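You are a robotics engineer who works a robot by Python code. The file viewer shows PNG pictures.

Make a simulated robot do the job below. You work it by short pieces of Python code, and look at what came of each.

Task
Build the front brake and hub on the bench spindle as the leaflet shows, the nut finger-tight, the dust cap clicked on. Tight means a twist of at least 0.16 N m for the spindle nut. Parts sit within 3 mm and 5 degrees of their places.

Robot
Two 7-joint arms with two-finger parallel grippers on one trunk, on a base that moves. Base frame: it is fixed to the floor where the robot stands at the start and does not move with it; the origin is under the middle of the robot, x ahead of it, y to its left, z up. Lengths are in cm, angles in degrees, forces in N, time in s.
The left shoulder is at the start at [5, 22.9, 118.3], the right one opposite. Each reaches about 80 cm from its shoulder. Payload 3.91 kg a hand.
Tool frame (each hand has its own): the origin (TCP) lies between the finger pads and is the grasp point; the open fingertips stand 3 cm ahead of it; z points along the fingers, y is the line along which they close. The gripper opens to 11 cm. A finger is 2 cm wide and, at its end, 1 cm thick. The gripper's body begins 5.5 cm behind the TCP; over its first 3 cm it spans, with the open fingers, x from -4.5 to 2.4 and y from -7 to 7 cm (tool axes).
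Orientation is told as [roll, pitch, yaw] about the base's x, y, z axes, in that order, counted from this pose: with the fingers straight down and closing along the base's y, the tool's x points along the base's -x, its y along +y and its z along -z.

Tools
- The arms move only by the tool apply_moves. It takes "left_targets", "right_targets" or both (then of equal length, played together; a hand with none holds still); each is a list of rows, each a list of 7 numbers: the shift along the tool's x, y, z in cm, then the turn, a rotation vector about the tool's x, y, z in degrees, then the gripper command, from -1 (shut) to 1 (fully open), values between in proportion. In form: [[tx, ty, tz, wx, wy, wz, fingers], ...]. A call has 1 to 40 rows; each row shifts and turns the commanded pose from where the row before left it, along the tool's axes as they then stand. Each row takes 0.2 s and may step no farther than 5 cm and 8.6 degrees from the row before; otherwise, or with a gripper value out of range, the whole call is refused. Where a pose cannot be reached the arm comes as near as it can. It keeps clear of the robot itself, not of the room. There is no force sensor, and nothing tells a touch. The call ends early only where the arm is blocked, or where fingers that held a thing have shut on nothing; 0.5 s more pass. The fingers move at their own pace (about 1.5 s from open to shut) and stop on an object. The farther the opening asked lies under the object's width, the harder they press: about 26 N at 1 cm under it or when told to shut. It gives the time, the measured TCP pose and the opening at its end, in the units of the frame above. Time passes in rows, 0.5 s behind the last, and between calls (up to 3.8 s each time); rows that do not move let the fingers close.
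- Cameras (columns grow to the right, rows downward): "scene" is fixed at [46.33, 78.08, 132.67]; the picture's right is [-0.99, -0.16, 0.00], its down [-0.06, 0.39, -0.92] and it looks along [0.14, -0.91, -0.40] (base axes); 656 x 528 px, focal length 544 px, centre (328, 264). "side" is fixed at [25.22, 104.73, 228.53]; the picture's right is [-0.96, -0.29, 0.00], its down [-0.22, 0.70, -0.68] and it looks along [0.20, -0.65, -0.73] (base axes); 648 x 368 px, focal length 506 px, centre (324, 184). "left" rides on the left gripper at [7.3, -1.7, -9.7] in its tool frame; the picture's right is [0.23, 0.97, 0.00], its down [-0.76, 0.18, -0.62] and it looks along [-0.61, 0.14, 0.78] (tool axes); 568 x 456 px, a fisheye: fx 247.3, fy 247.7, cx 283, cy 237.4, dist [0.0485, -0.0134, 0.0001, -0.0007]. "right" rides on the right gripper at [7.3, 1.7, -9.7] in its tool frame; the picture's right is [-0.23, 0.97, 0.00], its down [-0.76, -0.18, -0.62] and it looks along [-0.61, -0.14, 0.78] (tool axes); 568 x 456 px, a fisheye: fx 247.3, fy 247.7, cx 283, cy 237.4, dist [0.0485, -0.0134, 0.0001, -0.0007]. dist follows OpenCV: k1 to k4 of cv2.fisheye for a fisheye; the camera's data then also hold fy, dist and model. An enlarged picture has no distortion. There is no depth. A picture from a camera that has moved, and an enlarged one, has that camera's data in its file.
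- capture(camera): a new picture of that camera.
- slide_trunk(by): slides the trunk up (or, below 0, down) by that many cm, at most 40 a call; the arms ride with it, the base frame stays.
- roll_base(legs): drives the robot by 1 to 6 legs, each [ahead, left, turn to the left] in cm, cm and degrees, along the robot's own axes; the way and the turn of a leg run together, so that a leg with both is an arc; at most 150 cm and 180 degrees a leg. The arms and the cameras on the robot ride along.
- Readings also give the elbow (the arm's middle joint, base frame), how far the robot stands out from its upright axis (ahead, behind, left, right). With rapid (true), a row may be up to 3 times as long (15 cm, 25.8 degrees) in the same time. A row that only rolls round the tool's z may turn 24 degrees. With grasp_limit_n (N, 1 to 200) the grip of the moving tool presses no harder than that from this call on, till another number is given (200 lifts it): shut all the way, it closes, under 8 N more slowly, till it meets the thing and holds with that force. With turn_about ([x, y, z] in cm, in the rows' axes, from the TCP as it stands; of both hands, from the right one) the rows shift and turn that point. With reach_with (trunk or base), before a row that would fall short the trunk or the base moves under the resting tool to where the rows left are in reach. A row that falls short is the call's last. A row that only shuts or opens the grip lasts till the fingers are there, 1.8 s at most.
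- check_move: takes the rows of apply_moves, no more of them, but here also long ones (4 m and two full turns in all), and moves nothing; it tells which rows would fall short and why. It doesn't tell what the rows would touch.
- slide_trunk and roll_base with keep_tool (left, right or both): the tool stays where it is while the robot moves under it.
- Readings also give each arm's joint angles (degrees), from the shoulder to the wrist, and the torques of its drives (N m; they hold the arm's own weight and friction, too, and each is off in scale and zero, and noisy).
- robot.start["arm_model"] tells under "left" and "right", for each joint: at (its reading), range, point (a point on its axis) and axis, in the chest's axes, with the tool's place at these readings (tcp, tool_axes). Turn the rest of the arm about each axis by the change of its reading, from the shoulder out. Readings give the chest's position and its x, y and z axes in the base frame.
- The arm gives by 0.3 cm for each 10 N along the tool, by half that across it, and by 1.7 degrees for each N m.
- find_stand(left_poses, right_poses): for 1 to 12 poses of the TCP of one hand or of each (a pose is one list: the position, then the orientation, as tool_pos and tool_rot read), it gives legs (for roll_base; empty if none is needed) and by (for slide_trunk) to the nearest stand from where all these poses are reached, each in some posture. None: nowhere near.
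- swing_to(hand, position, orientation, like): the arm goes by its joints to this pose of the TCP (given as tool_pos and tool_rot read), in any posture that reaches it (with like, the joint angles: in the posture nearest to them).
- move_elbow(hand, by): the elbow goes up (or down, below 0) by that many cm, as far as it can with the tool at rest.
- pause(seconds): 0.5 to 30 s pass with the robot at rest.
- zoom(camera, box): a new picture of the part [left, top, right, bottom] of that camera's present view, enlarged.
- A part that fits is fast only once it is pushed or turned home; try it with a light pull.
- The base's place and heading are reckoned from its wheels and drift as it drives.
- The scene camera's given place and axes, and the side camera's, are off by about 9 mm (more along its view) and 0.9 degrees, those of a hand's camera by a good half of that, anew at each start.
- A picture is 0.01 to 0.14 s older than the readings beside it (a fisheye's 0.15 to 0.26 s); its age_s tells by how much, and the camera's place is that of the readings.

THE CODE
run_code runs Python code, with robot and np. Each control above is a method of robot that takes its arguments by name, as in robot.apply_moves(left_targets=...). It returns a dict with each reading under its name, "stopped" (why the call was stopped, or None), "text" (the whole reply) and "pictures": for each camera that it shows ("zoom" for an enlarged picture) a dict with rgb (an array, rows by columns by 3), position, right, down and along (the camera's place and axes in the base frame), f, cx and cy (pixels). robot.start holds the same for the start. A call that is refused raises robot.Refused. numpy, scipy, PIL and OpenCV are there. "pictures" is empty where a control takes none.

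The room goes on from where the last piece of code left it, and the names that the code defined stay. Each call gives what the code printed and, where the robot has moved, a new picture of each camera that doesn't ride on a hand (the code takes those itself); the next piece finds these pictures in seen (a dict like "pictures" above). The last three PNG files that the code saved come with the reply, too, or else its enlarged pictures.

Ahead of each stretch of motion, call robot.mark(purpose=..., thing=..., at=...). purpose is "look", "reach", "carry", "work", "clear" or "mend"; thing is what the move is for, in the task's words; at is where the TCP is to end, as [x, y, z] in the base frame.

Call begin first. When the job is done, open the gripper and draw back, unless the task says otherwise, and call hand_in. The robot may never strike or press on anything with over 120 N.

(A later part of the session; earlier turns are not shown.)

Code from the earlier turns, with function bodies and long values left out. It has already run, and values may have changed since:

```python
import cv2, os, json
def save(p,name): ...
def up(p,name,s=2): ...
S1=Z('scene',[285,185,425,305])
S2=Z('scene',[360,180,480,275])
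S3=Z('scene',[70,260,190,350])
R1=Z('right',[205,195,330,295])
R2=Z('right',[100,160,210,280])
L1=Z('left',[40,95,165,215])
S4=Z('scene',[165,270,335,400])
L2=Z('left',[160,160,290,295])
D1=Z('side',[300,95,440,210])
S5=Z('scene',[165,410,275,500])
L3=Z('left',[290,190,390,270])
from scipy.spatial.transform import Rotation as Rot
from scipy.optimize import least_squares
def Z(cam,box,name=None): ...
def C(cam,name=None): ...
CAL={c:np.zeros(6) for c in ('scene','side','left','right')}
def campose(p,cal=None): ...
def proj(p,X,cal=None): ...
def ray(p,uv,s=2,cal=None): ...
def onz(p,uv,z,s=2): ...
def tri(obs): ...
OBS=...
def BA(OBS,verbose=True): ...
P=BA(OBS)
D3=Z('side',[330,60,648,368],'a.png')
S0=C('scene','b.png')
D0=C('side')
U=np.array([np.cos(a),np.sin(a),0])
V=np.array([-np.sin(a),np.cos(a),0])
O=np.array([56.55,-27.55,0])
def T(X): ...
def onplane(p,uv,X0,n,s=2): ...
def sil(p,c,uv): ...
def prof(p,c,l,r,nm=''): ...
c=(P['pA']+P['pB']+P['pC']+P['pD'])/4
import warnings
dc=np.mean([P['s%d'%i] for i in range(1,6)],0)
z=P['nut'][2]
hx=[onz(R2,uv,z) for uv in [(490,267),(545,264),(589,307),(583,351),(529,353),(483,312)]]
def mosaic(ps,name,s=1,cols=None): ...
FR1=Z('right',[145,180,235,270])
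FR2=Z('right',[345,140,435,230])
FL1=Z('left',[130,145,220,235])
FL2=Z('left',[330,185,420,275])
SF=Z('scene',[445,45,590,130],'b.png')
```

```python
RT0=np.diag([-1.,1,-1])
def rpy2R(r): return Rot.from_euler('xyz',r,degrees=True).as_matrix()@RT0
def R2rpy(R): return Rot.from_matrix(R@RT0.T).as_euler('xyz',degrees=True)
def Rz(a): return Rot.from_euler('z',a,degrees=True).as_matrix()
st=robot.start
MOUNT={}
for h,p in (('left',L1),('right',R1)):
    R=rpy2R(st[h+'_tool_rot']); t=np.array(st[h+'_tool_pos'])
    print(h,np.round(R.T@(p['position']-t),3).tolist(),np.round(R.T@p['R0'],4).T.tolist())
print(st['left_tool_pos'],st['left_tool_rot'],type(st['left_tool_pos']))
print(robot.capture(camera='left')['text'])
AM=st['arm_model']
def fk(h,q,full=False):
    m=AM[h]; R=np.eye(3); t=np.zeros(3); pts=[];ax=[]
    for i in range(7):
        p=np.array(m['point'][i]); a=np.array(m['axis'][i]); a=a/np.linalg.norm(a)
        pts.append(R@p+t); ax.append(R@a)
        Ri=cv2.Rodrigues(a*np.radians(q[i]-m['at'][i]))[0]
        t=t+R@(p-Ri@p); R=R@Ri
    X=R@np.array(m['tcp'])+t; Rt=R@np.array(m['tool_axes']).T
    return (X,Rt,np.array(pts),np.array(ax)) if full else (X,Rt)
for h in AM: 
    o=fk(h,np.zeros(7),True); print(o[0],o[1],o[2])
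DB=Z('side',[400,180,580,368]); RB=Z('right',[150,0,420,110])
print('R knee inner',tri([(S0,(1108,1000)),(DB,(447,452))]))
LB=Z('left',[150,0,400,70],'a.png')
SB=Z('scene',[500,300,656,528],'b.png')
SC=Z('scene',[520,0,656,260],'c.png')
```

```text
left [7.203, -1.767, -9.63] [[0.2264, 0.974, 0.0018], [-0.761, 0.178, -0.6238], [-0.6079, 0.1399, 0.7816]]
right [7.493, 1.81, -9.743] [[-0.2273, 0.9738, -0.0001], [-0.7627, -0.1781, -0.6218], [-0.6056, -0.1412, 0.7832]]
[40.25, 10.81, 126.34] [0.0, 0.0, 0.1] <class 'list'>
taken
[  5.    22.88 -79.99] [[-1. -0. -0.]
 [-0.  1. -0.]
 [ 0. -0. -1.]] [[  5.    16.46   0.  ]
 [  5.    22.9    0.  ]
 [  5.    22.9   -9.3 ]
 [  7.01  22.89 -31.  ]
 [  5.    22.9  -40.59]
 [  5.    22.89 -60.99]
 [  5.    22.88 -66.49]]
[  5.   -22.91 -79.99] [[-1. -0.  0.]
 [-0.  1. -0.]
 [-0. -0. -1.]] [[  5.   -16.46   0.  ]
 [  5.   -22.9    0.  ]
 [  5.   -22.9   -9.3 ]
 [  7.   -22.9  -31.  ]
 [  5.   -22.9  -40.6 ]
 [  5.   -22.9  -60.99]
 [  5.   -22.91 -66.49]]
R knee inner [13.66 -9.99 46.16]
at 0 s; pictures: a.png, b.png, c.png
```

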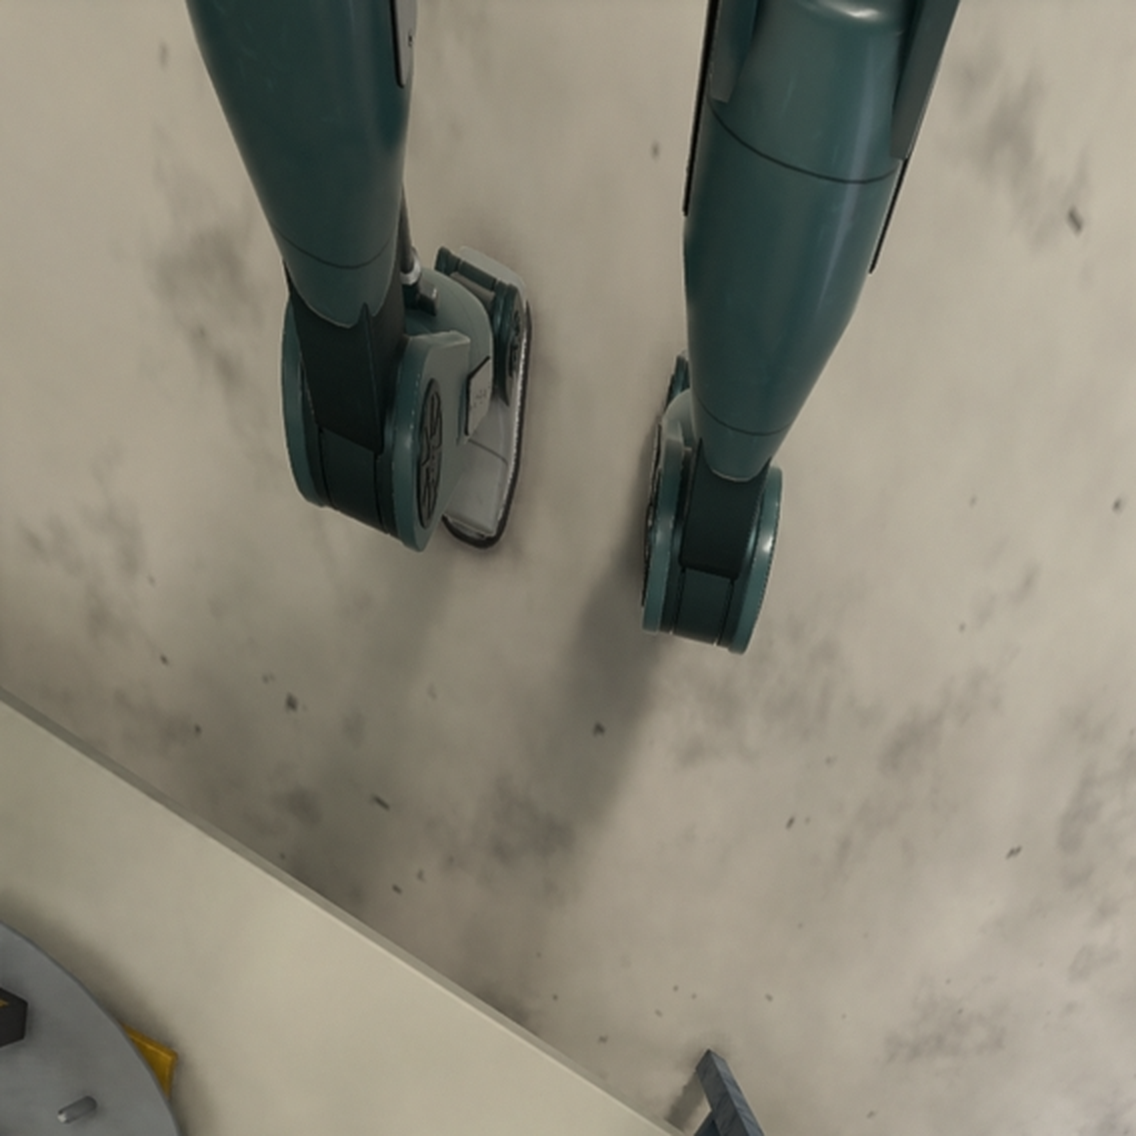

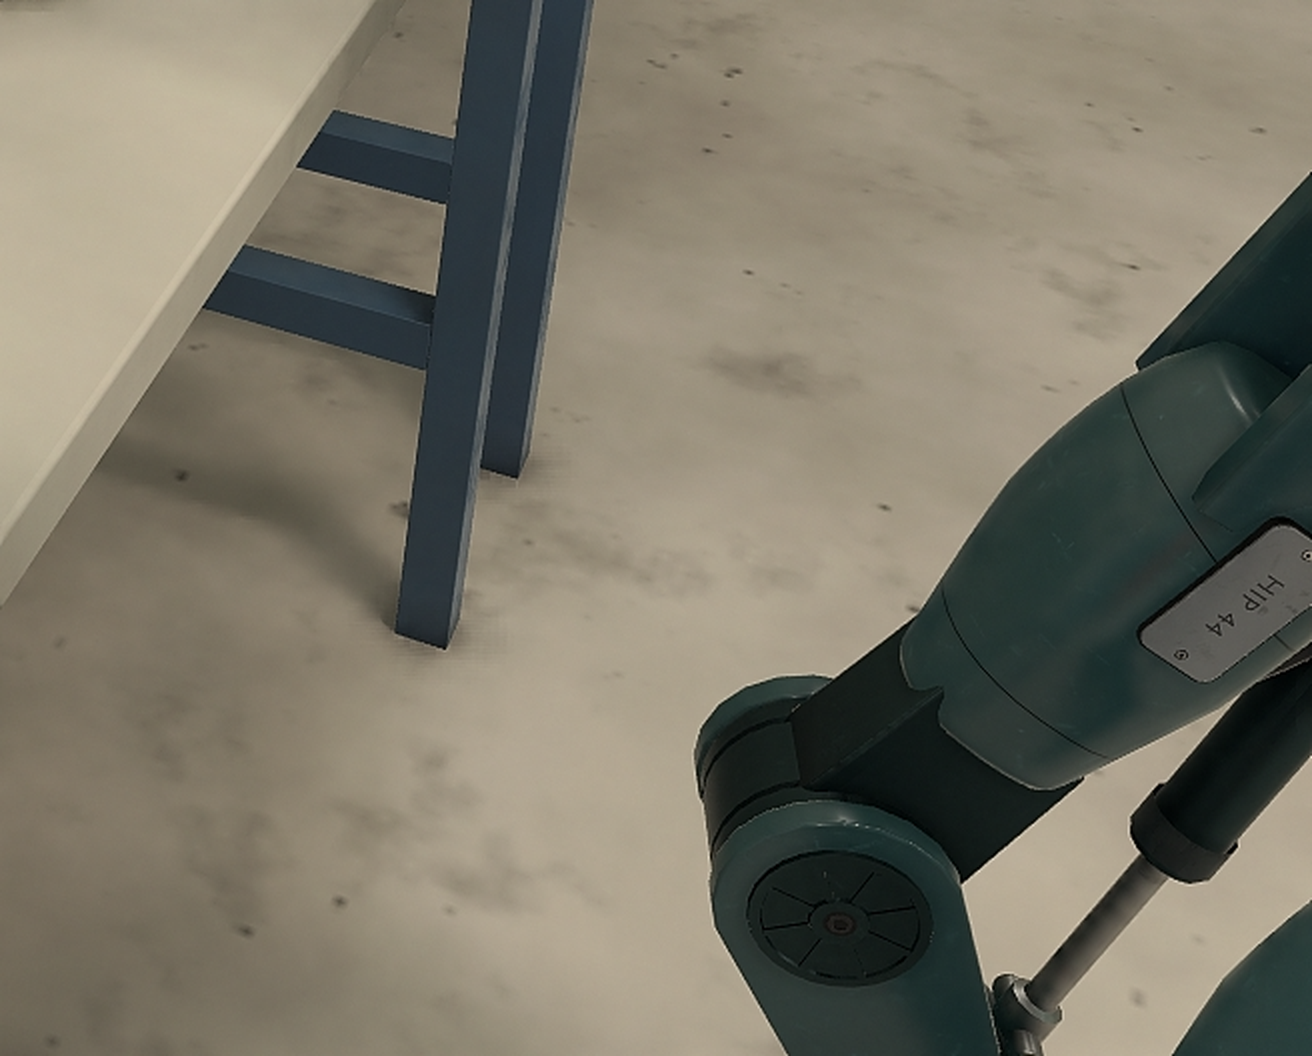

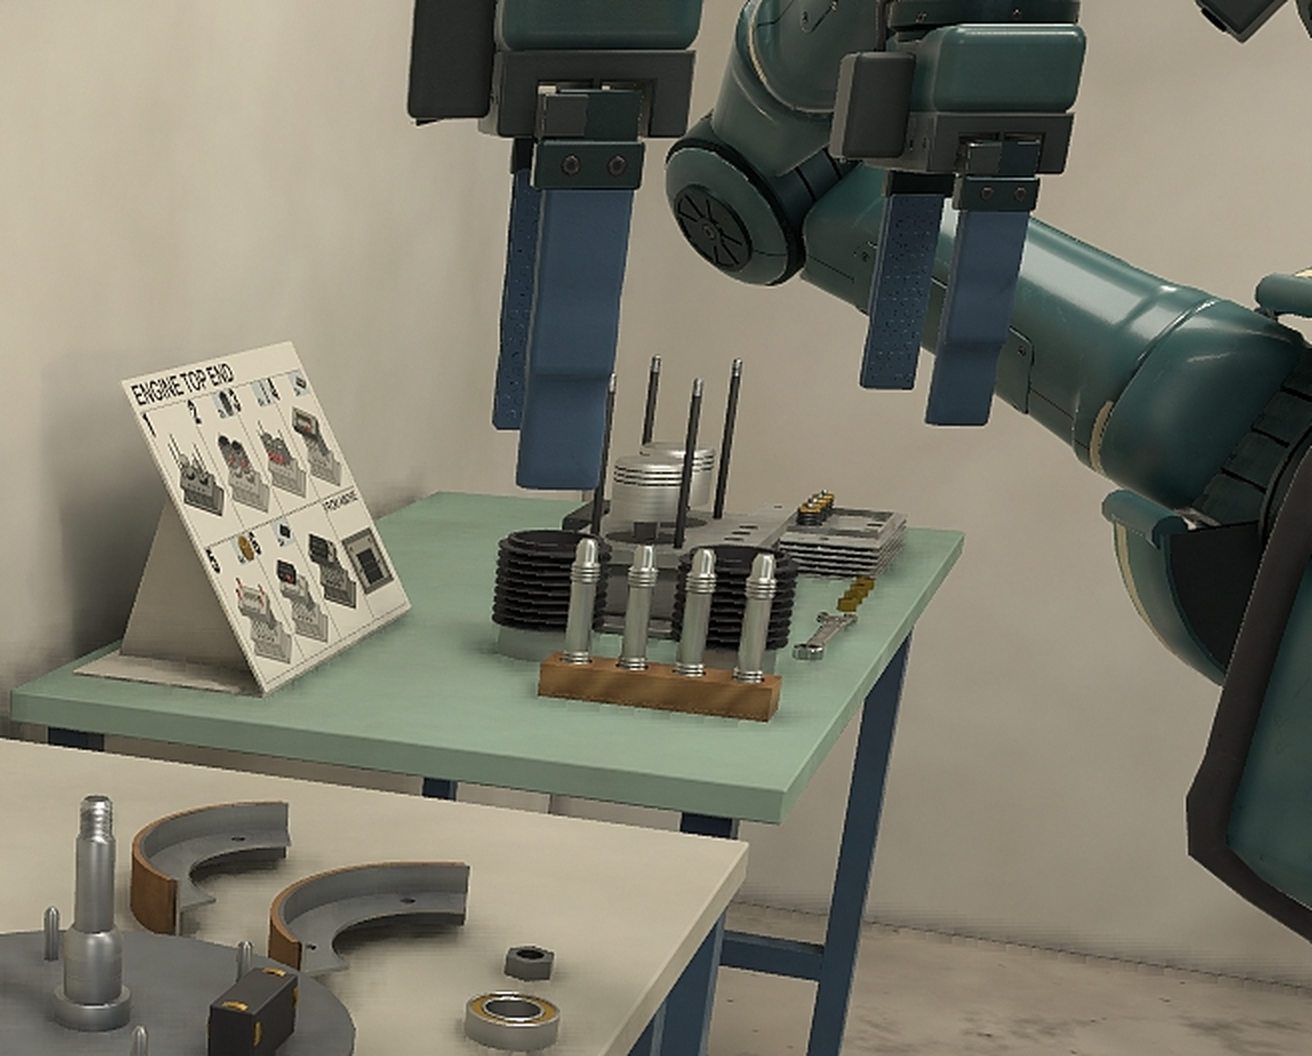

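```python
TOBS=[] # (pic, uv, hand pose (t,R), local point)
HP={h:(np.array(AM[h]['tcp'])+np.array(st['chest position']),np.array(AM[h]['tool_axes']).T) for h in AM}
for p,uv,h,x,y in [(FR1,(302,177),'right',1,-5.5),(FR1,(379,315),'right',-1,-5.5),(FR2,(162,213),'right',1,5.5),(FR2,(159,367),'right',-1,5.5),(FL1,(367,212),'left',1,-5.5),(FL1,(372,366),'left',-1,-5.5),(FL2,(232,167),'left',1,5.5),(FL2,(158,305),'left',-1,5.5)]:
    TOBS.append((p,(2*uv[0],2*uv[1]),HP[h],np.array([x,y,3.])))
for uv,h,x,y in [((906,603),'right',-1,-5.5),((1021,604),'right',1,-5.5),((1115,685),'right',0,6.0),((88,693),'left',-1,-5.5),((226,827),'left',0,6.0)]:
    TOBS.append((SF,uv,HP[h],np.array([x,y,3.])))
for p,uv,(t,R),l in TOBS:
    X=t+R@l; o,d=ray(p,uv); Y=o+d*((X-o)@d); print(p['cam'],l,R.T@(Y-X))
def ik(h,X,R,q0,w=0.0,qm=None,it=60):
    q=np.array(q0,float); lo,hi=np.array(AM[h]['range']).T
    for k in range(it):
        x,r,pts,ax=fk(h,q,True)
        e=np.r_[X-x,20*cv2.Rodrigues(R@r.T)[0].ravel()]
        J=np.vstack([np.cross(ax,x-pts).T,20*ax.T])
        Ji=J.T@np.linalg.inv(J@J.T+0.5*np.eye(6)); dq=Ji@e
        if w:
            g=(np.exp(-(q-lo)/15)-np.exp(-(hi-q)/15)); dq=dq+w*(np.eye(7)-np.linalg.pinv(J)@J)@g
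        dq=np.degrees(dq); m=np.abs(dq).max()
        if m>15: dq*=15/m
        q=np.clip(q+dq,lo,hi)
        if m<0.02: break
    return q,np.linalg.norm(e)
def ori(yaw,tilt=0): return Rz(yaw)@RT0@Rot.from_euler('y',tilt,degrees=True).as_matrix()
def simpath(h,stand,zc,poses,q0):
    # poses in bench frame: (name,u,v,z,yaw,tilt)
    Rb=Rz(stand[2]); tb=np.array([stand[0],stand[1],zc]); q=np.array(q0,float)
    x,r=fk(h,q); prev=np.r_[Rb@x+tb,stand[2],0]
    lo,hi=np.array(AM[h]['range']).T
    for ps in poses:
        cur=np.array(ps[1:],float); worst=0
        for s in np.linspace(0,1,9)[1:]:
            c=prev+(cur-prev)*s
            q,e=ik(h,Rb.T@(c[:3]-tb),Rb.T@ori(c[3],c[4]),q,w=0.3,it=15 if s<1 else 40); worst=max(worst,e)
        prev=cur; el=fk(h,q,True)[2][3]
        print('%-8s'%ps[0],np.round(q),'err %.1f %.1f marg %.0f'%(e,worst,np.minimum(q-lo,hi-q).min()),'tcp',np.round(Rb.T@(cur[:3]-tb)),'elbow',np.round(el+[0,0,zc]))
RP=[('shoe2',14,-38.5,90,-117,0),('put',0,-10.8,95.3,-180,0),('shoe1',-0.8,-30,90,-104,0),('hi',-8,0,100,-50,0),('put',0,10.8,95.3,0,0),('bin',-16.6,-22,88,-110,30),('binhi',0,-1,107,-120,30),('binlo',0,-1,95,-120,30),('nut',-15,-31,88,0,0),('nut0',0,0,105,90,0),('nut1',0,0,104,-210,0)]
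LP=[('seal',36,23.5,87.5,155,30),('sealhi',-1,1,106,130,30),('seallo',-1,1,94.5,130,30),('drum',3,33,93.3,60,0),('drumhi',3,33,112,60,0),('drumhi',0,0,112,60,0),('drumlo',0,0,99,60,0),('bout',28.9,42.8,88,60,0),('put',0,0,102,60,0),('washer',-8,56.3,87.6,60,0),('cap',25.4,31,89,60,0)]
for stand,zc in [((-35,10,-10),113)]:
    simpath('right',stand,zc,RP,AM['right']['at']); simpath('left',stand,zc,LP,AM['left']['at'])
```

```text
right [ 1.  -5.5  3. ] [-0.11 -0.24 -0.2 ]
right [-1.  -5.5  3. ] [-0.09 -0.25 -0.2 ]
right [1.  5.5 3. ] [-0.17  0.14 -0.12]
right [-1.   5.5  3. ] [-0.14  0.12 -0.13]
left [ 1.  -5.5  3. ] [ 0.05 -0.27 -0.06]
left [-1.  -5.5  3. ] [ 0.09 -0.28 -0.03]
left [1.  5.5 3. ] [ 0.02 -0.03  0.03]
left [-1.   5.5  3. ] [ 0.04 -0.02  0.04]
scene [-1.  -5.5  3. ] [ 0.07 -0.02 -0.37]
scene [ 1.  -5.5  3. ] [ 0.09 -0.02 -0.4 ]
scene [0. 6. 3.] [ 0.09 -0.01 -0.29]
scene [-1.  -5.5  3. ] [ 0.08 -0.02 -0.18]
scene [0. 6. 3.] [ 0.05 -0.01 -0.08]
shoe2    [  91.   48. -101.   62.  -85.   82.  -59.] err 0.0 0.0 marg 33 tcp [ 57. -39. -23.] elbow [ 27. -44. 113.]
put      [ 105.   43. -104.  120.  -83.   81.   65.] err 0.0 0.0 marg 24 tcp [ 38. -14. -18.] elbow [ 28. -43. 119.]
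shoe1    [ 90.  71. -97. 112. -93.  83. -45.] err 0.0 0.0 marg 32 tcp [ 41. -33. -23.] elbow [ 17. -52. 113.]
hi       [ 115.   26. -100.  129.  -71.   77.  -41.] err 0.0 0.0 marg 15 tcp [ 28.  -5. -13.] elbow [ 31. -34. 125.]
put      [ 104.    3. -101.  101.  -78.   78.  -95.] err 0.0 0.0 marg 26 tcp [ 34.   7. -18.] elbow [ 35. -23. 120.]
bin      [ 62. 106. -89. 141. -79.  48. -56.] err 0.0 0.0 marg 3 tcp [ 24. -28. -25.] elbow [ -1. -53. 116.]
binhi    [101.  44. -80. 126. -80.  70.  15.] err 0.0 1.1 marg 18 tcp [36. -5. -6.] elbow [ 28. -43. 118.]
binlo    [  87.   45.  -90.  130. -101.   61.   17.] err 0.0 0.0 marg 14 tcp [ 36.  -5. -18.] elbow [ 28. -43. 112.]
nut      [  66.   98.  -82.  136.  -99.   77. -151.] err 0.0 0.0 marg 8 tcp [ 27. -37. -25.] elbow [  3. -54. 114.]
nut0     [  97.   22.  -76.  110.  -78.  103. -172.] err 6.4 6.4 marg 0 tcp [36. -4. -8.] elbow [ 34. -33. 117.]
nut1     [ 120.   23. -103.  111.  -64.   80.  103.] err 0.0 0.0 marg 33 tcp [36. -4. -9.] elbow [ 31. -33. 127.]
seal     [ 82.  36. -93.  62. -99.  51.  15.] err 0.0 0.0 marg 54 tcp [ 68.  26. -26.] elbow [ 31.  39. 109.]
sealhi   [114.  22. -91. 125. -95.  71.  68.] err 0.0 0.0 marg 19 tcp [35. -3. -7.] elbow [ 32.  33. 125.]
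seallo   [  97.   21. -101.  128. -119.   69.   75.] err 0.0 0.0 marg 16 tcp [ 35.  -3. -18.] elbow [ 35.  32. 116.]
drum     [ 95.  76. -97. 131. -91.  88. -55.] err 0.0 0.0 marg 13 tcp [ 33.  29. -20.] elbow [ 14.  52. 114.]
drumhi   [ 136.   68. -106.  119.  -62.  105.  -57.] err 0.0 0.0 marg 10 tcp [33. 29. -1.] elbow [ 15.  51. 122.]
drumhi   [128.   9. -99.  93. -53.  86. -30.] err 0.0 0.0 marg 29 tcp [36. -4. -1.] elbow [ 30.  26. 132.]
drumlo   [ 111.    9. -101.  102.  -71.   78.  -20.] err 0.0 0.0 marg 32 tcp [ 36.  -4. -14.] elbow [ 34.  26. 123.]
bout     [  87.   47.  -98.   53.  -85.   81. -105.] err 0.0 0.0 marg 34 tcp [ 57.  43. -25.] elbow [ 28.  44. 112.]
put      [ 114.    9. -100.  101.  -67.   80.  -22.] err 0.0 0.0 marg 32 tcp [ 36.  -4. -11.] elbow [ 33.  26. 125.]
washer   [  58.  123.  -87.  126.  -90.   61. -106.] err 0.0 1.7 marg 18 tcp [ 19.  50. -25.] elbow [ -8.  50. 121.]
cap      [ 88.  44. -97.  72. -89.  82. -82.] err 0.0 0.0 marg 33 tcp [ 56.  31. -24.] elbow [ 29.  43. 112.]
at 0 s; pictures: none, as the robot has not moved
```

```python
goal=O-35.5*U+10*V
at=goal+Rz(-28.7)@np.array([24,-16.25,124.8])
robot.mark(purpose='reach',thing='brake shoes and bench spindle',at=at.tolist())
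r=robot.roll_base(legs=[[27.1,0,-28.7]])
print(r['text']); LAST=r
R0_=C('right','a.png'); L0_=C('left','b.png')
```

```text
time: 2.2
left_tool_pos: [66.57, -17.62, 126.26]
left_tool_rot: [0.0, -0.2, -29.5]
left_grip_width: 10.98
left_joint angles: [130.1, 28.8, -93.8, 90.0, -54.3, 104.9, -115.0]
left_joint torques: [11.97, -0.15, 4.89, -4.12, -0.01, 0.05, 0.0]
left_elbow: [66.9, 11.08, 136.29]
right_tool_pos: [38.8, -33.04, 124.75]
right_tool_rot: [0.2, -0.1, -29.7]
right_grip_width: 11.01
right_joint angles: [115.9, 42.8, -58.5, 123.6, -42.7, 115.2, -82.4]
right_joint torques: [7.17, -0.79, 4.08, -2.27, -0.04, -0.12, -0.02]
right_elbow: [27.78, -57.38, 129.85]
trunk travel left (down, up): [-40.3, 10.0]
robot x, y, heading: [25.89, -6.86, -29.5]
stands out: [44.8, 29.5, 42.3, 49.7]
chest position: [26.2, -7.06, 118.34]
chest axes: [[0.8691, -0.4946, -0.0005], [0.4946, 0.8691, 0.0001], [0.0004, -0.0003, 1.0]]
at 2 s; pictures: scene, side, a.png, b.png
```

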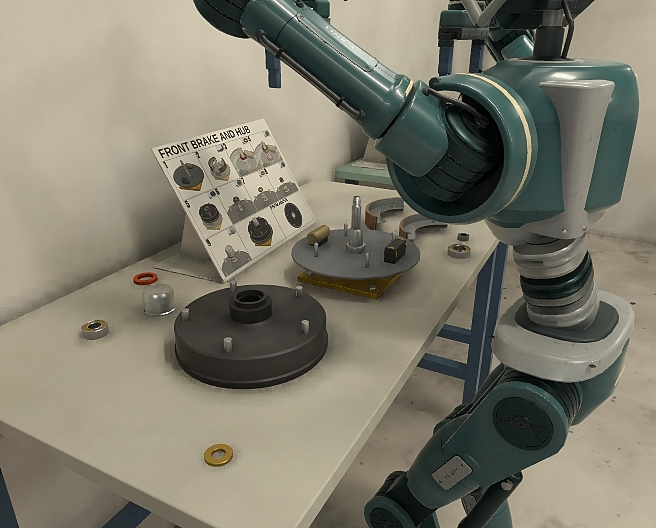

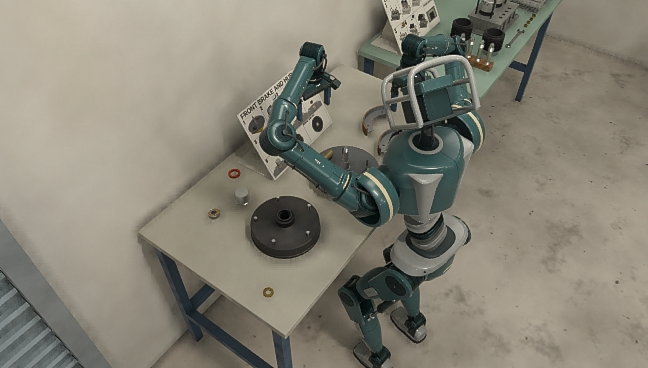

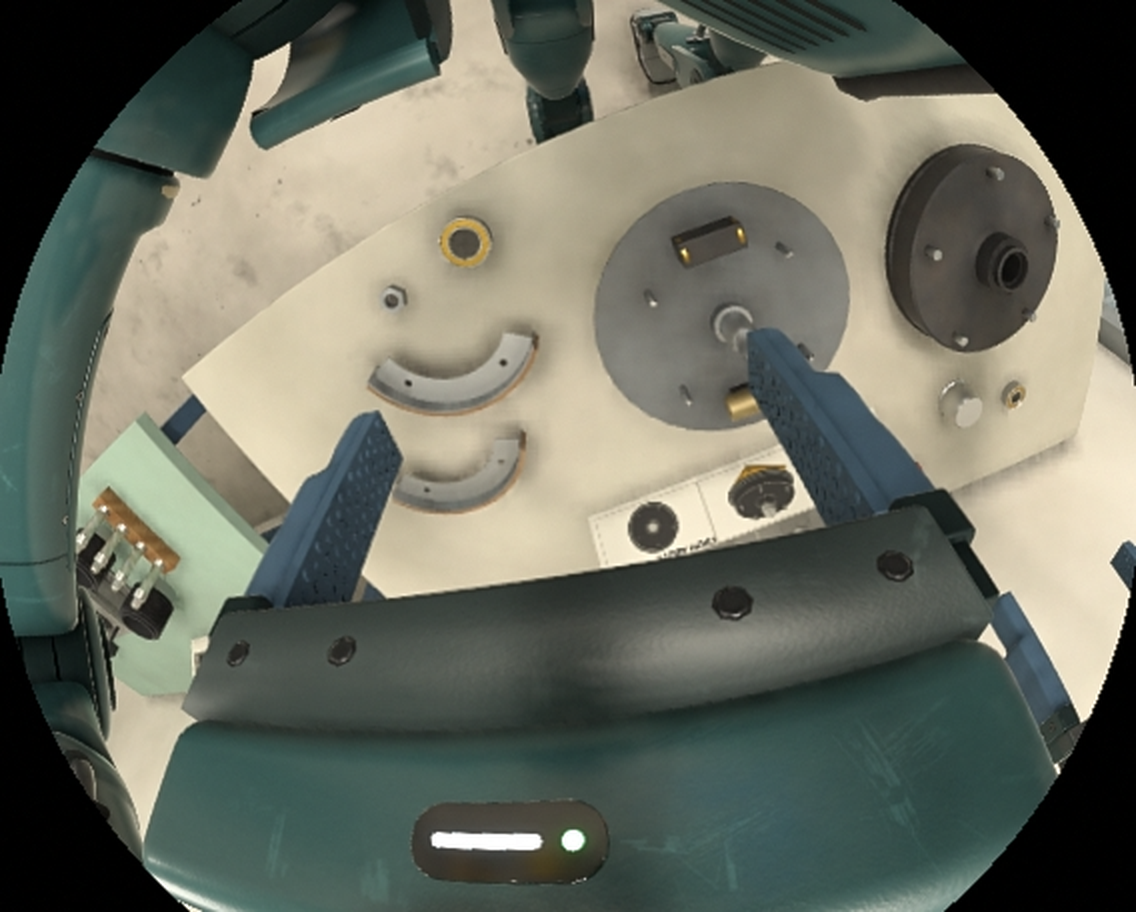

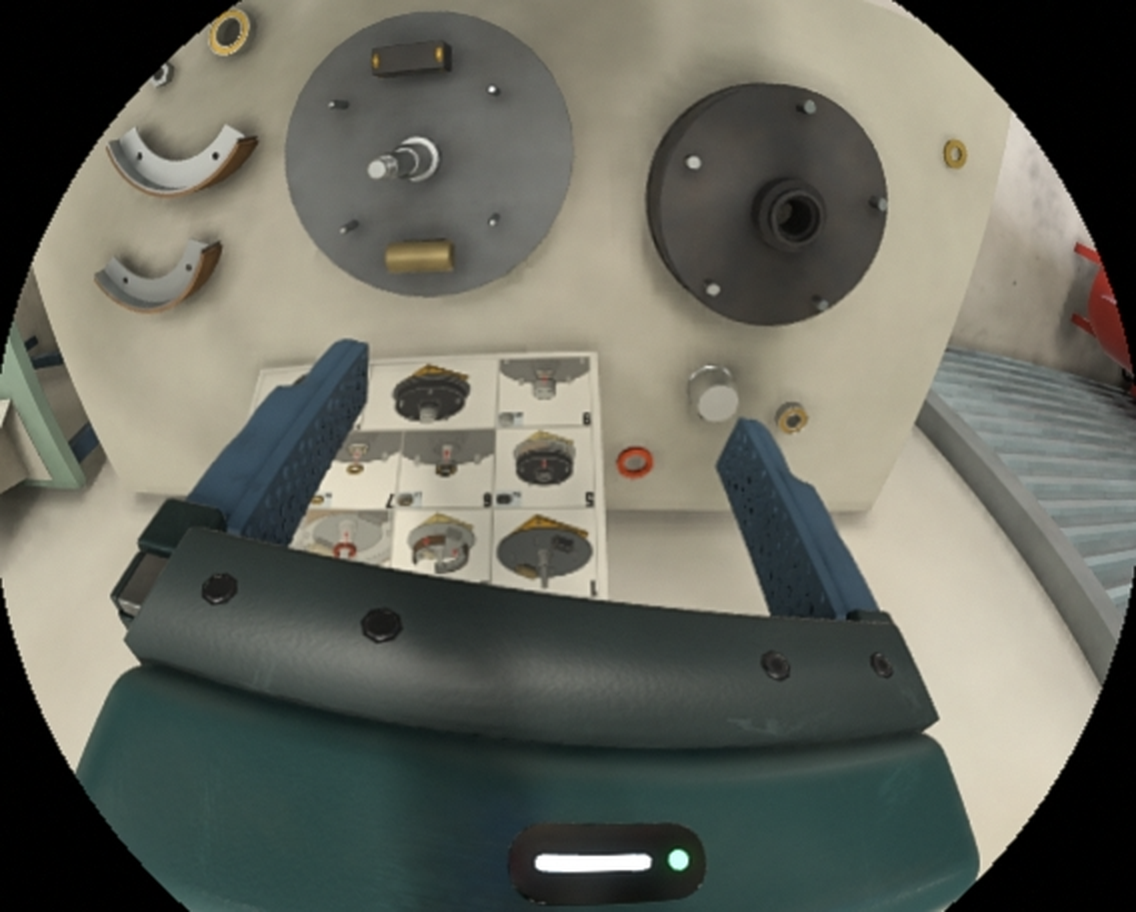

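```python
from scipy.ndimage import map_coordinates, gaussian_filter, gaussian_filter1d
for p in (L1,L2,L3,R1,R2,FR1,FR2,FL1,FL2): p['rest']=0
REST=[1]; FULL={'scene':S0,'side':D0,'right':R0_,'left':L0_}
def ZA(cam,X,rad):
    p=FULL[cam]; X=np.asarray(X,float); o,R=campose(p); c=proj(p,X)
    h=max(p['f']*rad/np.linalg.norm(X-o),24); H,W=p['rgb'].shape[:2]
    b=[max(0,c[0]-h),max(0,c[1]-h),min(W,c[0]+h),min(H,c[1]+h)]
    q=Z(cam,b); q['rest']=REST[0]; return q
def rect(p,X,half,n=200,A=np.eye(3)):
    g=(np.arange(n)+.5)/n*2*half-half; gx,gy=np.meshgrid(g,g)
    uv=proj(p,np.asarray(X)+gx[...,None]*A[:,0]-gy[...,None]*A[:,1])-0.5
    return cv2.remap(p['rgb'],uv[...,0].astype('f4'),uv[...,1].astype('f4'),cv2.INTER_CUBIC)
def circ(p,X,r,search=0.6,A=np.eye(3),band=0.05,label='',arc=(0,360),sign=0,fixr=False):
    half=r+search+0.25; n=240; s=2*half/n; im=rect(p,X,half,n,A); f=im.astype(float)
    sg=max(1.0,0.012/s)
    G=np.stack([gaussian_filter(f,(sg,sg,0),order=(0,1,0)),gaussian_filter(f,(sg,sg,0),order=(1,0,0))],-1)
    th=np.radians(np.linspace(arc[0],arc[1],90,endpoint=False)); cs=np.stack([np.cos(th),np.sin(th)],-1)
    def strength(pts,order=1):
        g=np.stack([np.stack([map_coordinates(G[:,:,c,k],[pts[...,1]-.5,pts[...,0]-.5],order=order) for k in (0,1)],-1) for c in range(3)],-2)
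        d=(g*cs[:,None,:]).sum(-1)
        return np.linalg.norm(d,axis=-1) if sign==0 else np.maximum(sign*d.sum(-1),0)
    k=search/s; gg=np.arange(-k,k+1e-6,max(1.0,k/25)); gx,gy=np.meshgrid(gg,gg); cen=np.stack([gx.ravel(),gy.ravel()],-1)+n/2
    sc=np.sqrt(strength(cen[:,None,:]+cs*r/s)).sum(1); c=cen[sc.argmax()]; rr=r/s
    for it in range(2):
        dr=np.linspace(-band/s,band/s,41); S=strength(c+(rr+dr)[:,None,None]*cs); j=S.argmax(0); w=S.max(0); ok=(j>0)&(j<40)&(w>0.25*np.median(w))
        E=(c+(rr+dr[j])[:,None]*cs)[ok]
        if len(E)<8: break
        so=least_squares(lambda x:np.linalg.norm(E-x[:2],axis=1)-(r/s if fixr else x[2]),np.r_[c,rr],loss='cauchy',f_scale=0.012/s); c=so.x[:2]; rr=so.x[2]
    Xc=np.asarray(X)+(c[0]-n/2)*s*A[:,0]-(c[1]-n/2)*s*A[:,1]
    v=im.copy()
    for e in (c+rr*cs)[::3]: cv2.circle(v,(int(e[0]),int(e[1])),1,(0,255,0),-1)
    cv2.putText(v,'%s %s r%.3f'%(label,p['cam'][:2],rr*s),(2,12),0,0.45,(255,0,255),1)
    return dict(X=Xc,uv=proj(p,Xc)*2,r=rr*s,vis=v,p=p)
P['h2b']=onz(Z('right',[180,150,280,270]),(0,0),86.9) if False else None
pz=Z('right',[180,150,280,270],'b.png'); pz['rest']=1
def fish_ray(p,uv):
    d=cv2.fisheye.undistortPoints(np.array([[uv]],float)/2,np.array([[p['f'],0,p['cx']],[0,p['fy'],p['cy']],[0,0,1]]),np.array(p['dist']))[0,0]
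    o,R=campose(p); d=R@np.r_[d,1]; return o,d/np.linalg.norm(d)
o,d=fish_ray(R0_,(502,461)); P['h2b']=o+d*(86.9-o[2])/d[2]
RAD={'pA':.18,'pB':.18,'pC':.18,'pD':.18,'top':.6,'washer':1.74,'cap':2.42,'nut':.81,'bin':1.52,'seal':2.4,'bout':1.03,**{'s%d'%i:.53 for i in range(1,6)},**{k:.475 for k in('h1a','h1b','h2a','h2b')}}
M1=[]
for cam,ns in (('right','pA pC pD h1a h1b h2a h2b nut bin s1 s2 s3 cap bout'),('left','pA pB pC pD top h1a h1b h2a h2b bin s1 s2 s3 s4 s5 cap bout seal washer')):
    for n in ns.split():
        m=circ(ZA(cam,P[n],RAD[n]+2),P[n],RAD[n],search=0.9,label=n,sign=-1 if n[0] in 'pt' or n[1].isdigit() and n[0]=='s' else 0); m['n']=n; M1.append(m); print(cam,n,m['X']-P[n])
mosaic([m['vis'] for m in M1],'a.png',1,6)
```

```text
right pA [ 0.62 -0.21  0.  ]
right pC [ 0.64 -0.23  0.  ]
right pD [ 0.63 -0.29  0.  ]
right h1a [ 0.78 -0.14  0.  ]
right h1b [ 0.74 -0.07  0.  ]
right h2a [0.73 0.03 0.  ]
right h2b [ 0.1  -0.23  0.  ]
right nut [ 0.79 -0.23  0.  ]
right bin [ 0.75 -0.25  0.  ]
right s1 [ 0.65 -0.14  0.  ]
right s2 [ 0.58 -0.2   0.  ]
right s3 [ 0.59 -0.13  0.  ]
right cap [ 0.36 -0.12  0.  ]
right bout [0.56 0.21 0.  ]
left pA [0.74 0.04 0.  ]
left pB [0.65 0.01 0.  ]
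left pC [ 0.72 -0.03  0.  ]
left pD [ 0.64 -0.08  0.  ]
left top [ 0.72 -0.02  0.  ]
left h1a [ 0.98 -0.03  0.  ]
left h1b [0.87 0.08 0.  ]
left h2a [1.03 0.16 0.  ]
left h2b [ 0.36 -0.04  0.  ]
left bin [ 0.89 -0.12  0.  ]
left s1 [0.52 0.08 0.  ]
left s2 [ 0.51 -0.01  0.  ]
left s3 [ 0.43 -0.01  0.  ]
left s4 [0.37 0.02 0.  ]
left s5 [0.42 0.07 0.  ]
left cap [0.31 0.18 0.  ]
left bout [0.29 0.41 0.  ]
left seal [0.43 0.39 0.  ]
left washer [ 0.28 -0.01  0.  ]
at 2 s; pictures: b.png, a.png
```

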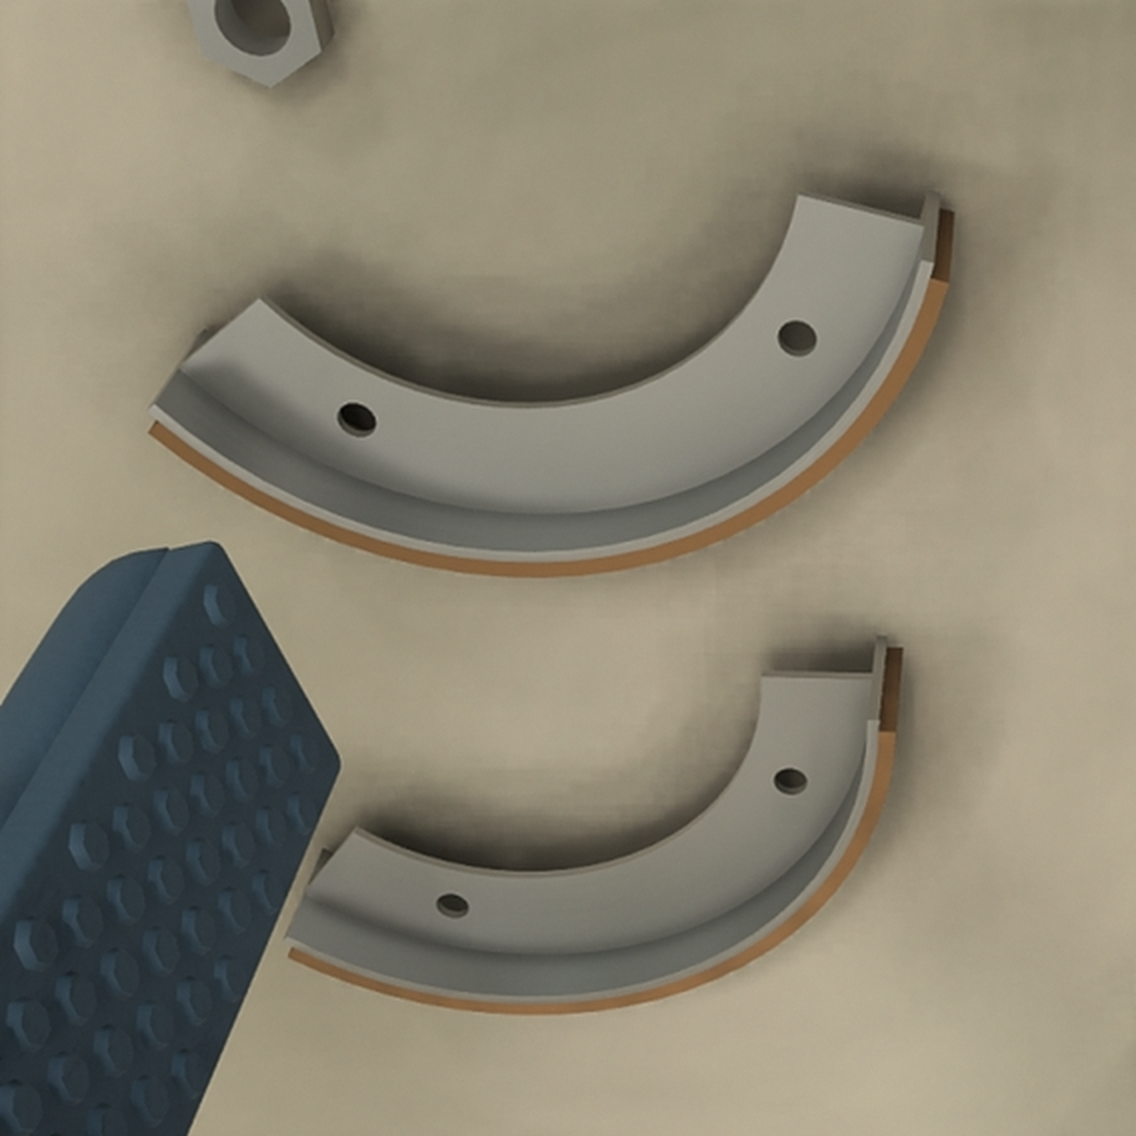

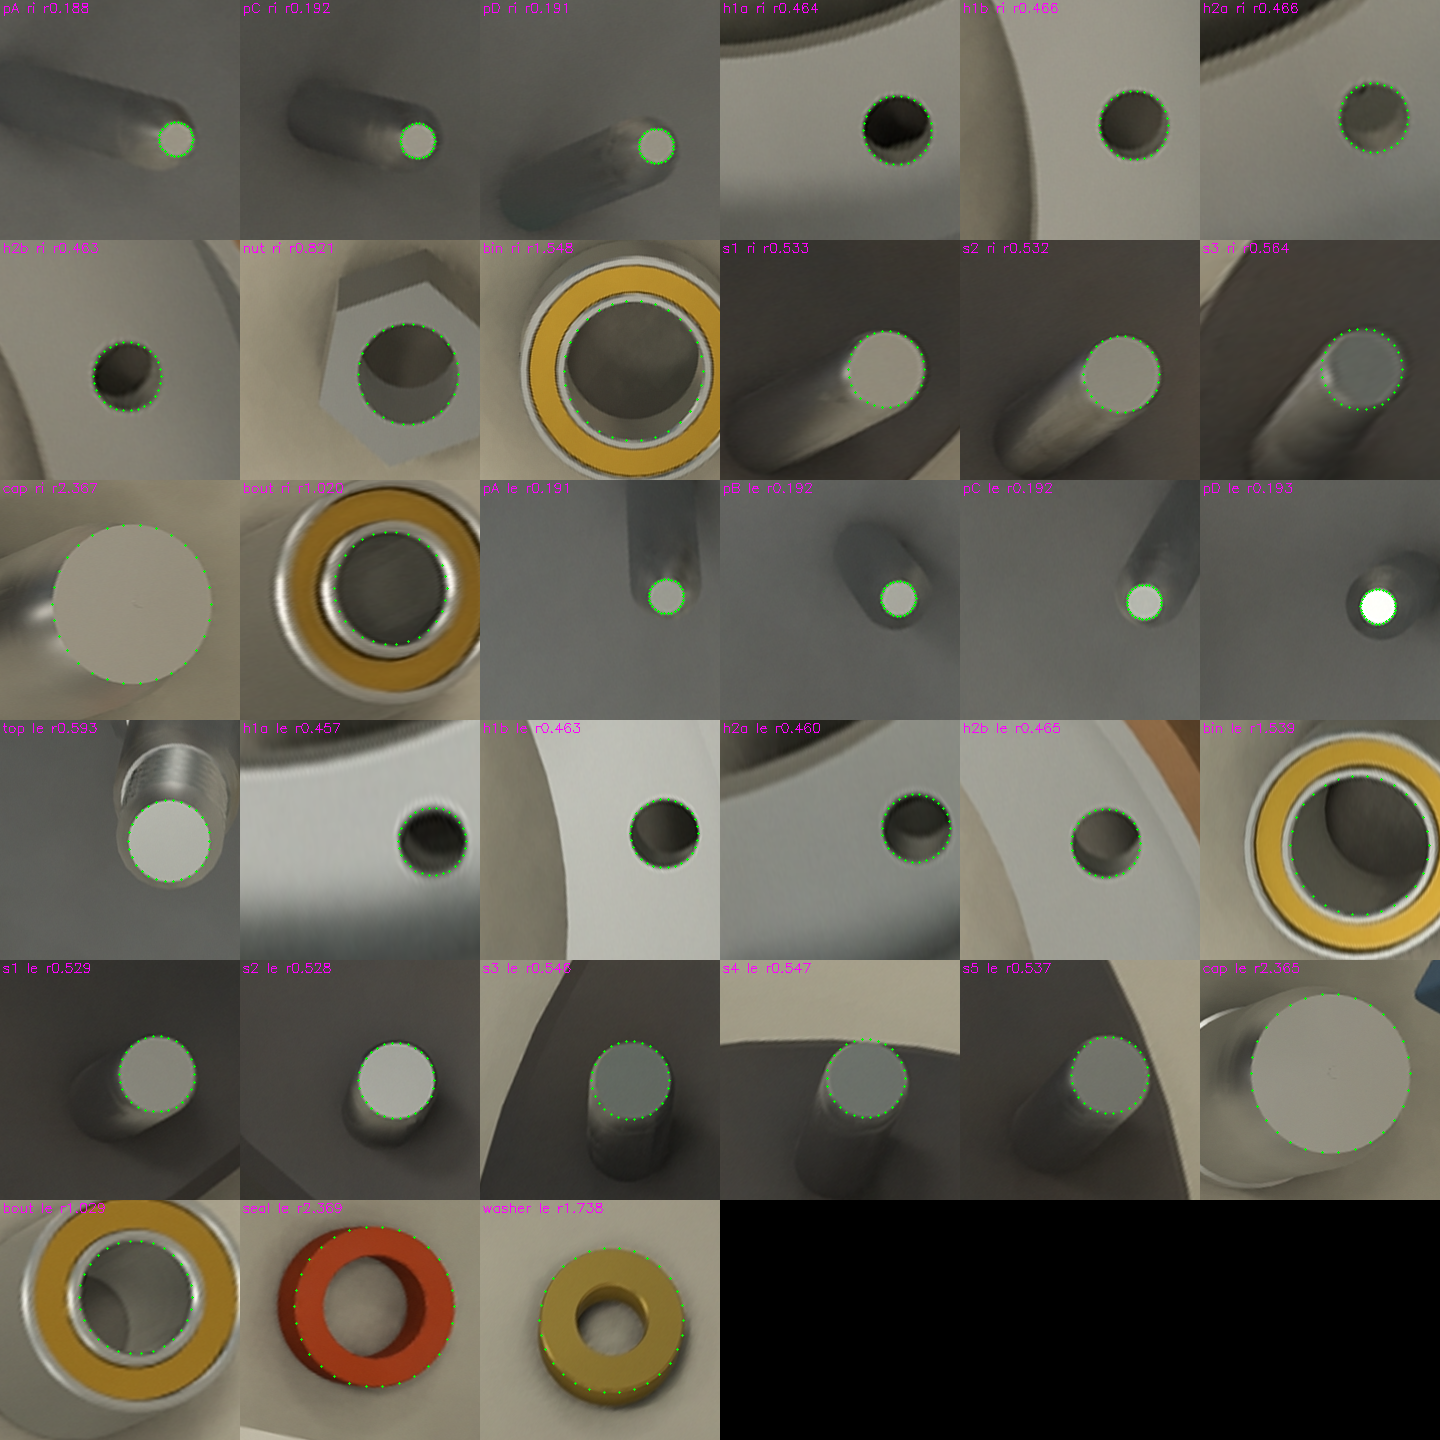

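```python
def orth(M): U_,_,Vt=np.linalg.svd(M); return U_@Vt
def ex(w): return cv2.Rodrigues(np.radians(np.asarray(w,float)))[0]
def lg(R): return np.degrees(Rot.from_matrix(R).as_rotvec())
MN={'left':(np.array([7.3,-1.7,-9.7]),orth(np.array([[.227,.974,0],[-.762,.178,-.623],[-.607,.141,.782]]).T)),
    'right':(np.array([7.3,1.7,-9.7]),orth(np.array([[-.227,.974,0],[-.762,-.178,-.623],[-.607,-.141,.782]]).T))}
def given(p): return np.array(p['position']),orth(np.array([p['right'],p['down'],p['along']]).T)
def tool_from_cam(p):
    o,R=given(p); m,M=MN[p['cam']]; Rt=R@M.T; return o-Rt@m,Rt
def tool_read(r,h): return np.array(r[h+'_tool_pos']),rpy2R(r[h+'_tool_rot'])
TP0={};TP={}
def addrest(k,h,r,p,verbose=True):
    a_,b_=tool_read(r,h),tool_from_cam(p)
    if verbose: print(h,'read',a_[0],R2rpy(a_[1]),'cam',b_[0],R2rpy(b_[1]))
    TP0[k,h]=((a_[0]+b_[0])/2,orth(a_[1]+b_[1])); TP[k,h]=TP0[k,h]
addrest(0,'left',st,L1);addrest(0,'right',st,R1);addrest(1,'left',LAST,L0_);addrest(1,'right',LAST,R0_)
R0_['rest']=1;L0_['rest']=1
FIX0={'scene':given(S1),'side':given(D1)}
FIX={c:campose(p) for c,p in (('scene',S1),('side',D1))}
MT={h:(MN[h][0]+MN[h][1]@CAL[h][:3],MN[h][1]@ex(CAL[h][3:])) for h in MN}
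def campose(p,cal=None):
    c=p['cam']
    if c in FIX: return FIX[c]
    t,R=TP[p['rest'],c]; return t+R@MT[c][0],R@MT[c][1]
# redo the start's marks by circle fits
OB=[]; vis=[]
for n in OBS:
    if n not in RAD: continue
    for p,uv in OBS[n]:
        OB.append((n,p,np.array(uv,float),2.0))
for m in M1: OB.append((m['n'],m['p'],m['uv'],2.0 if m['n'] not in('s3','s4') else 5.0))
for cam in ('scene','side'):
    for n in 'washer cap seal bout s1 s2 s3 s4 s5'.split()+(['nut','bin'] if cam=='scene' else []):
        m=circ(ZA(cam,P[n],6),P[n],RAD[n],search=0.3,band=0.08,label=n); vis.append(m['vis']); OB.append((n,m['p'],m['uv'],2.0))
mosaic(vis,'a.png',1,5)
FO=[(p,np.array(uv,float),(0,'right' if t is HP['right'][0] else 'left'),l) for p,uv,(t,R),l in TOBS]
HT={'washer':.48,'bout':1.5,'seal':.73,'cap':4.1,'nut':1.22,'bin':1.4,'h1a':2.1,'h1b':2.1,'h2a':2.1,'h2b':2.1}
XS={}
def BA2(verbose=True):
    names=sorted({o[0] for o in OB}); keys=sorted({(o[1]['rest'],o[1]['cam']) for o in OB if o[1]['cam'] in MN}|{f[2] for f in FO})
    blocks=[('W0',3),('fin',3)]+[(c,6) for c in CAL]+[(k,6) for k in keys]+[(n,3) for n in names]
    sl={};i=0
    for b,n in blocks: sl[b]=slice(i,i+n); i+=n
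    x0=np.zeros(i)
    for b,n in blocks:
        if b in names: x0[sl[b]]=P[b]
        elif b in XS: x0[sl[b]]=XS[b]
    def setx(x):
        w=x[sl['W0']]; Rw=Rz(w[2]); tw=np.r_[w[:2],0]
        for c in FIX0: o,R=FIX0[c]; d=x[sl[c]]; FIX[c]=(Rw@(o+R@d[:3])+tw,Rw@R@ex(d[3:]))
        for c in MN: o,R=MN[c]; d=x[sl[c]]; MT[c]=(o+R@d[:3],R@ex(d[3:]))
        for k in keys:
            t,R=TP0[k]; d=x[sl[k]]; t=t+d[:3]; R=ex(d[3:])@R
            TP[k]=(Rw@t+tw,Rw@R) if k[0]==0 else (t,R)
    def res(x,det=False):
        setx(x); fn=x[sl['fin']]; out=[x[sl['W0']]/1.0,fn/np.array([.05,.15,.04])]
        for c in CAL: out.append(x[sl[c]]/(0.55 if c in FIX else 0.3))
        for k in keys: out.append(x[sl[k]]/np.array([.05]*3+[.07]*3))
        E=[(proj(p,x[sl[n]])*2-uv)/s for n,p,uv,s in OB]
        F=[]
        for p,uv,k,l in FO:
            t,R=TP[k]; F.append((proj(p,t+R@(l+np.sign(l)*fn))*2-uv)/(5 if p['cam'] in MN else 3))
        if det: return E,F
        for grp,s in (([x[sl[n]][2] for n in('pA','pB','pC','pD')],.01),([x[sl['s%d'%j]][2] for j in range(1,6)],.02),([x[sl[n]][2]-HT[n] for n in HT],.06),([x[sl[n]][2] for n in ('h1a','h1b','h2a','h2b')],.01)):
            g=np.array(grp); out.append((g-g.mean())/s)
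        out.append((x[sl['top']]-np.mean([x[sl[n]] for n in('pA','pB','pC','pD')],0))[:2]/.01)
        return np.concatenate(out+E+F)
    s=least_squares(res,x0,loss='soft_l1',f_scale=2,max_nfev=25); setx(s.x)
    for b,n in blocks:
        if b in names: P[b]=s.x[sl[b]]
        else: XS[b]=s.x[sl[b]]
    sd=np.sqrt(np.diag(np.linalg.pinv(s.jac.T@s.jac)))
    if verbose:
        for b,n in blocks: print(b,s.x[sl[b]],'sd',sd[sl[b]])
        E,F=res(s.x,True); print('rms',np.sqrt(np.mean(np.square(E))),'fingers',np.array(F).T)
        for o,e in zip(OB,E):
            if np.abs(e).max()>1.5: print('out',o[0],o[1]['cam'],o[1].get('rest'),e)
BA2()
```

```text
left read [ 40.25  10.81 126.34] [0.  0.  0.1] cam [ 40.36  10.73 126.28] [-0.07 -0.07  0.06]
right read [ 24.01 -16.25 124.84] [ 0.  -0.1  0. ] cam [ 23.8  -16.14 124.87] [ 0.01 -0.01 -0.02]
left read [ 66.57 -17.62 126.26] [  0.   -0.2 -29.5] cam [ 66.63 -17.64 126.27] [ -0.    -0.05 -29.52]
right read [ 38.8  -33.04 124.75] [  0.2  -0.1 -29.7] cam [ 38.91 -33.06 124.76] [  0.1   -0.05 -29.64]
W0 [ 0.5  -0.47  0.27] sd [0.09 0.13 0.08]
fin [-0.02  0.11 -0.02] sd [0.01 0.02 0.04]
scene [ 0.55  0.1   0.42 -0.21 -0.05 -0.06] sd [0.12 0.09 0.18 0.05 0.08 0.05]
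side [-0.1   0.08 -0.51 -0.15  0.16  0.16] sd [0.27 0.3  0.34 0.09 0.09 0.08]
left [ 0.12 -0.08  0.14 -0.2   0.69  0.38] sd [0.03 0.04 0.07 0.07 0.08 0.07]
right [ 0.02  0.07  0.09 -0.71  0.37  0.31] sd [0.03 0.04 0.07 0.08 0.09 0.07]
(0, 'left') [-0.    0.   -0.03  0.03 -0.03  0.02] sd [0.04 0.05 0.04 0.06 0.06 0.06]
(0, 'right') [ 0.   -0.01 -0.03  0.06  0.02 -0.04] sd [0.04 0.05 0.04 0.06 0.06 0.06]
(1, 'left') [-0.09 -0.    0.03  0.02  0.01 -0.05] sd [0.06 0.04 0.04 0.06 0.06 0.06]
(1, 'right') [ 0.04  0.02  0.05 -0.06 -0.04  0.03] sd [0.05 0.04 0.04 0.06 0.06 0.06]
bin [ 35.07 -42.22  85.66] sd [0.07 0.07 0.11]
bout [98.35  4.3  85.72] sd [0.15 0.1  0.12]
cap [91.43 -5.88 88.28] sd [0.13 0.08 0.12]
h1a [ 40.85 -58.35  86.29] sd [0.08 0.11 0.12]
h1b [ 46.8  -48.77  86.29] sd [0.07 0.08 0.12]
h2a [ 52.21 -69.61  86.29] sd [0.09 0.14 0.12]
h2b [ 55.89 -58.93  86.29] sd [0.08 0.11 0.12]
nut [ 33.48 -52.3   85.33] sd [0.08 0.1  0.12]
pA [ 60.69 -35.71  92.5 ] sd [0.07 0.06 0.1 ]
pB [ 64.96 -22.94  92.5 ] sd [0.07 0.05 0.1 ]
pC [ 49.98 -32.12  92.5 ] sd [0.06 0.05 0.1 ]
pD [ 54.25 -19.36  92.5 ] sd [0.06 0.05 0.1 ]
s1 [76.61 -5.34 91.23] sd [0.1  0.07 0.1 ]
s2 [64.6  -4.99 91.23] sd [0.08 0.06 0.1 ]
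s3 [61.21  6.55 91.23] sd [0.09 0.08 0.1 ]
s4 [71.14 13.33 91.23] sd [0.1 0.1 0.1]
s5 [80.65  5.98 91.23] sd [0.11 0.09 0.1 ]
seal [ 99.87 -17.07  84.92] sd [0.14 0.09 0.13]
top [ 57.47 -27.53 101.19] sd [0.06 0.05 0.09]
washer [67.57 28.66 84.62] sd [0.12 0.12 0.12]
rms 0.4160584339427007 fingers [[-0.27 -0.07 -0.27  0.01  0.05  0.02  0.07 -0.08  0.57 -0.76  0.21 -0.33  0.06]
 [ 0.15 -0.11 -0.4  -0.09 -0.09  0.45 -0.37 -0.52 -0.14  0.22  0.03 -0.02 -0.35]]
out cap scene None [0.81 2.97]
at 2 s; pictures: a.png
```

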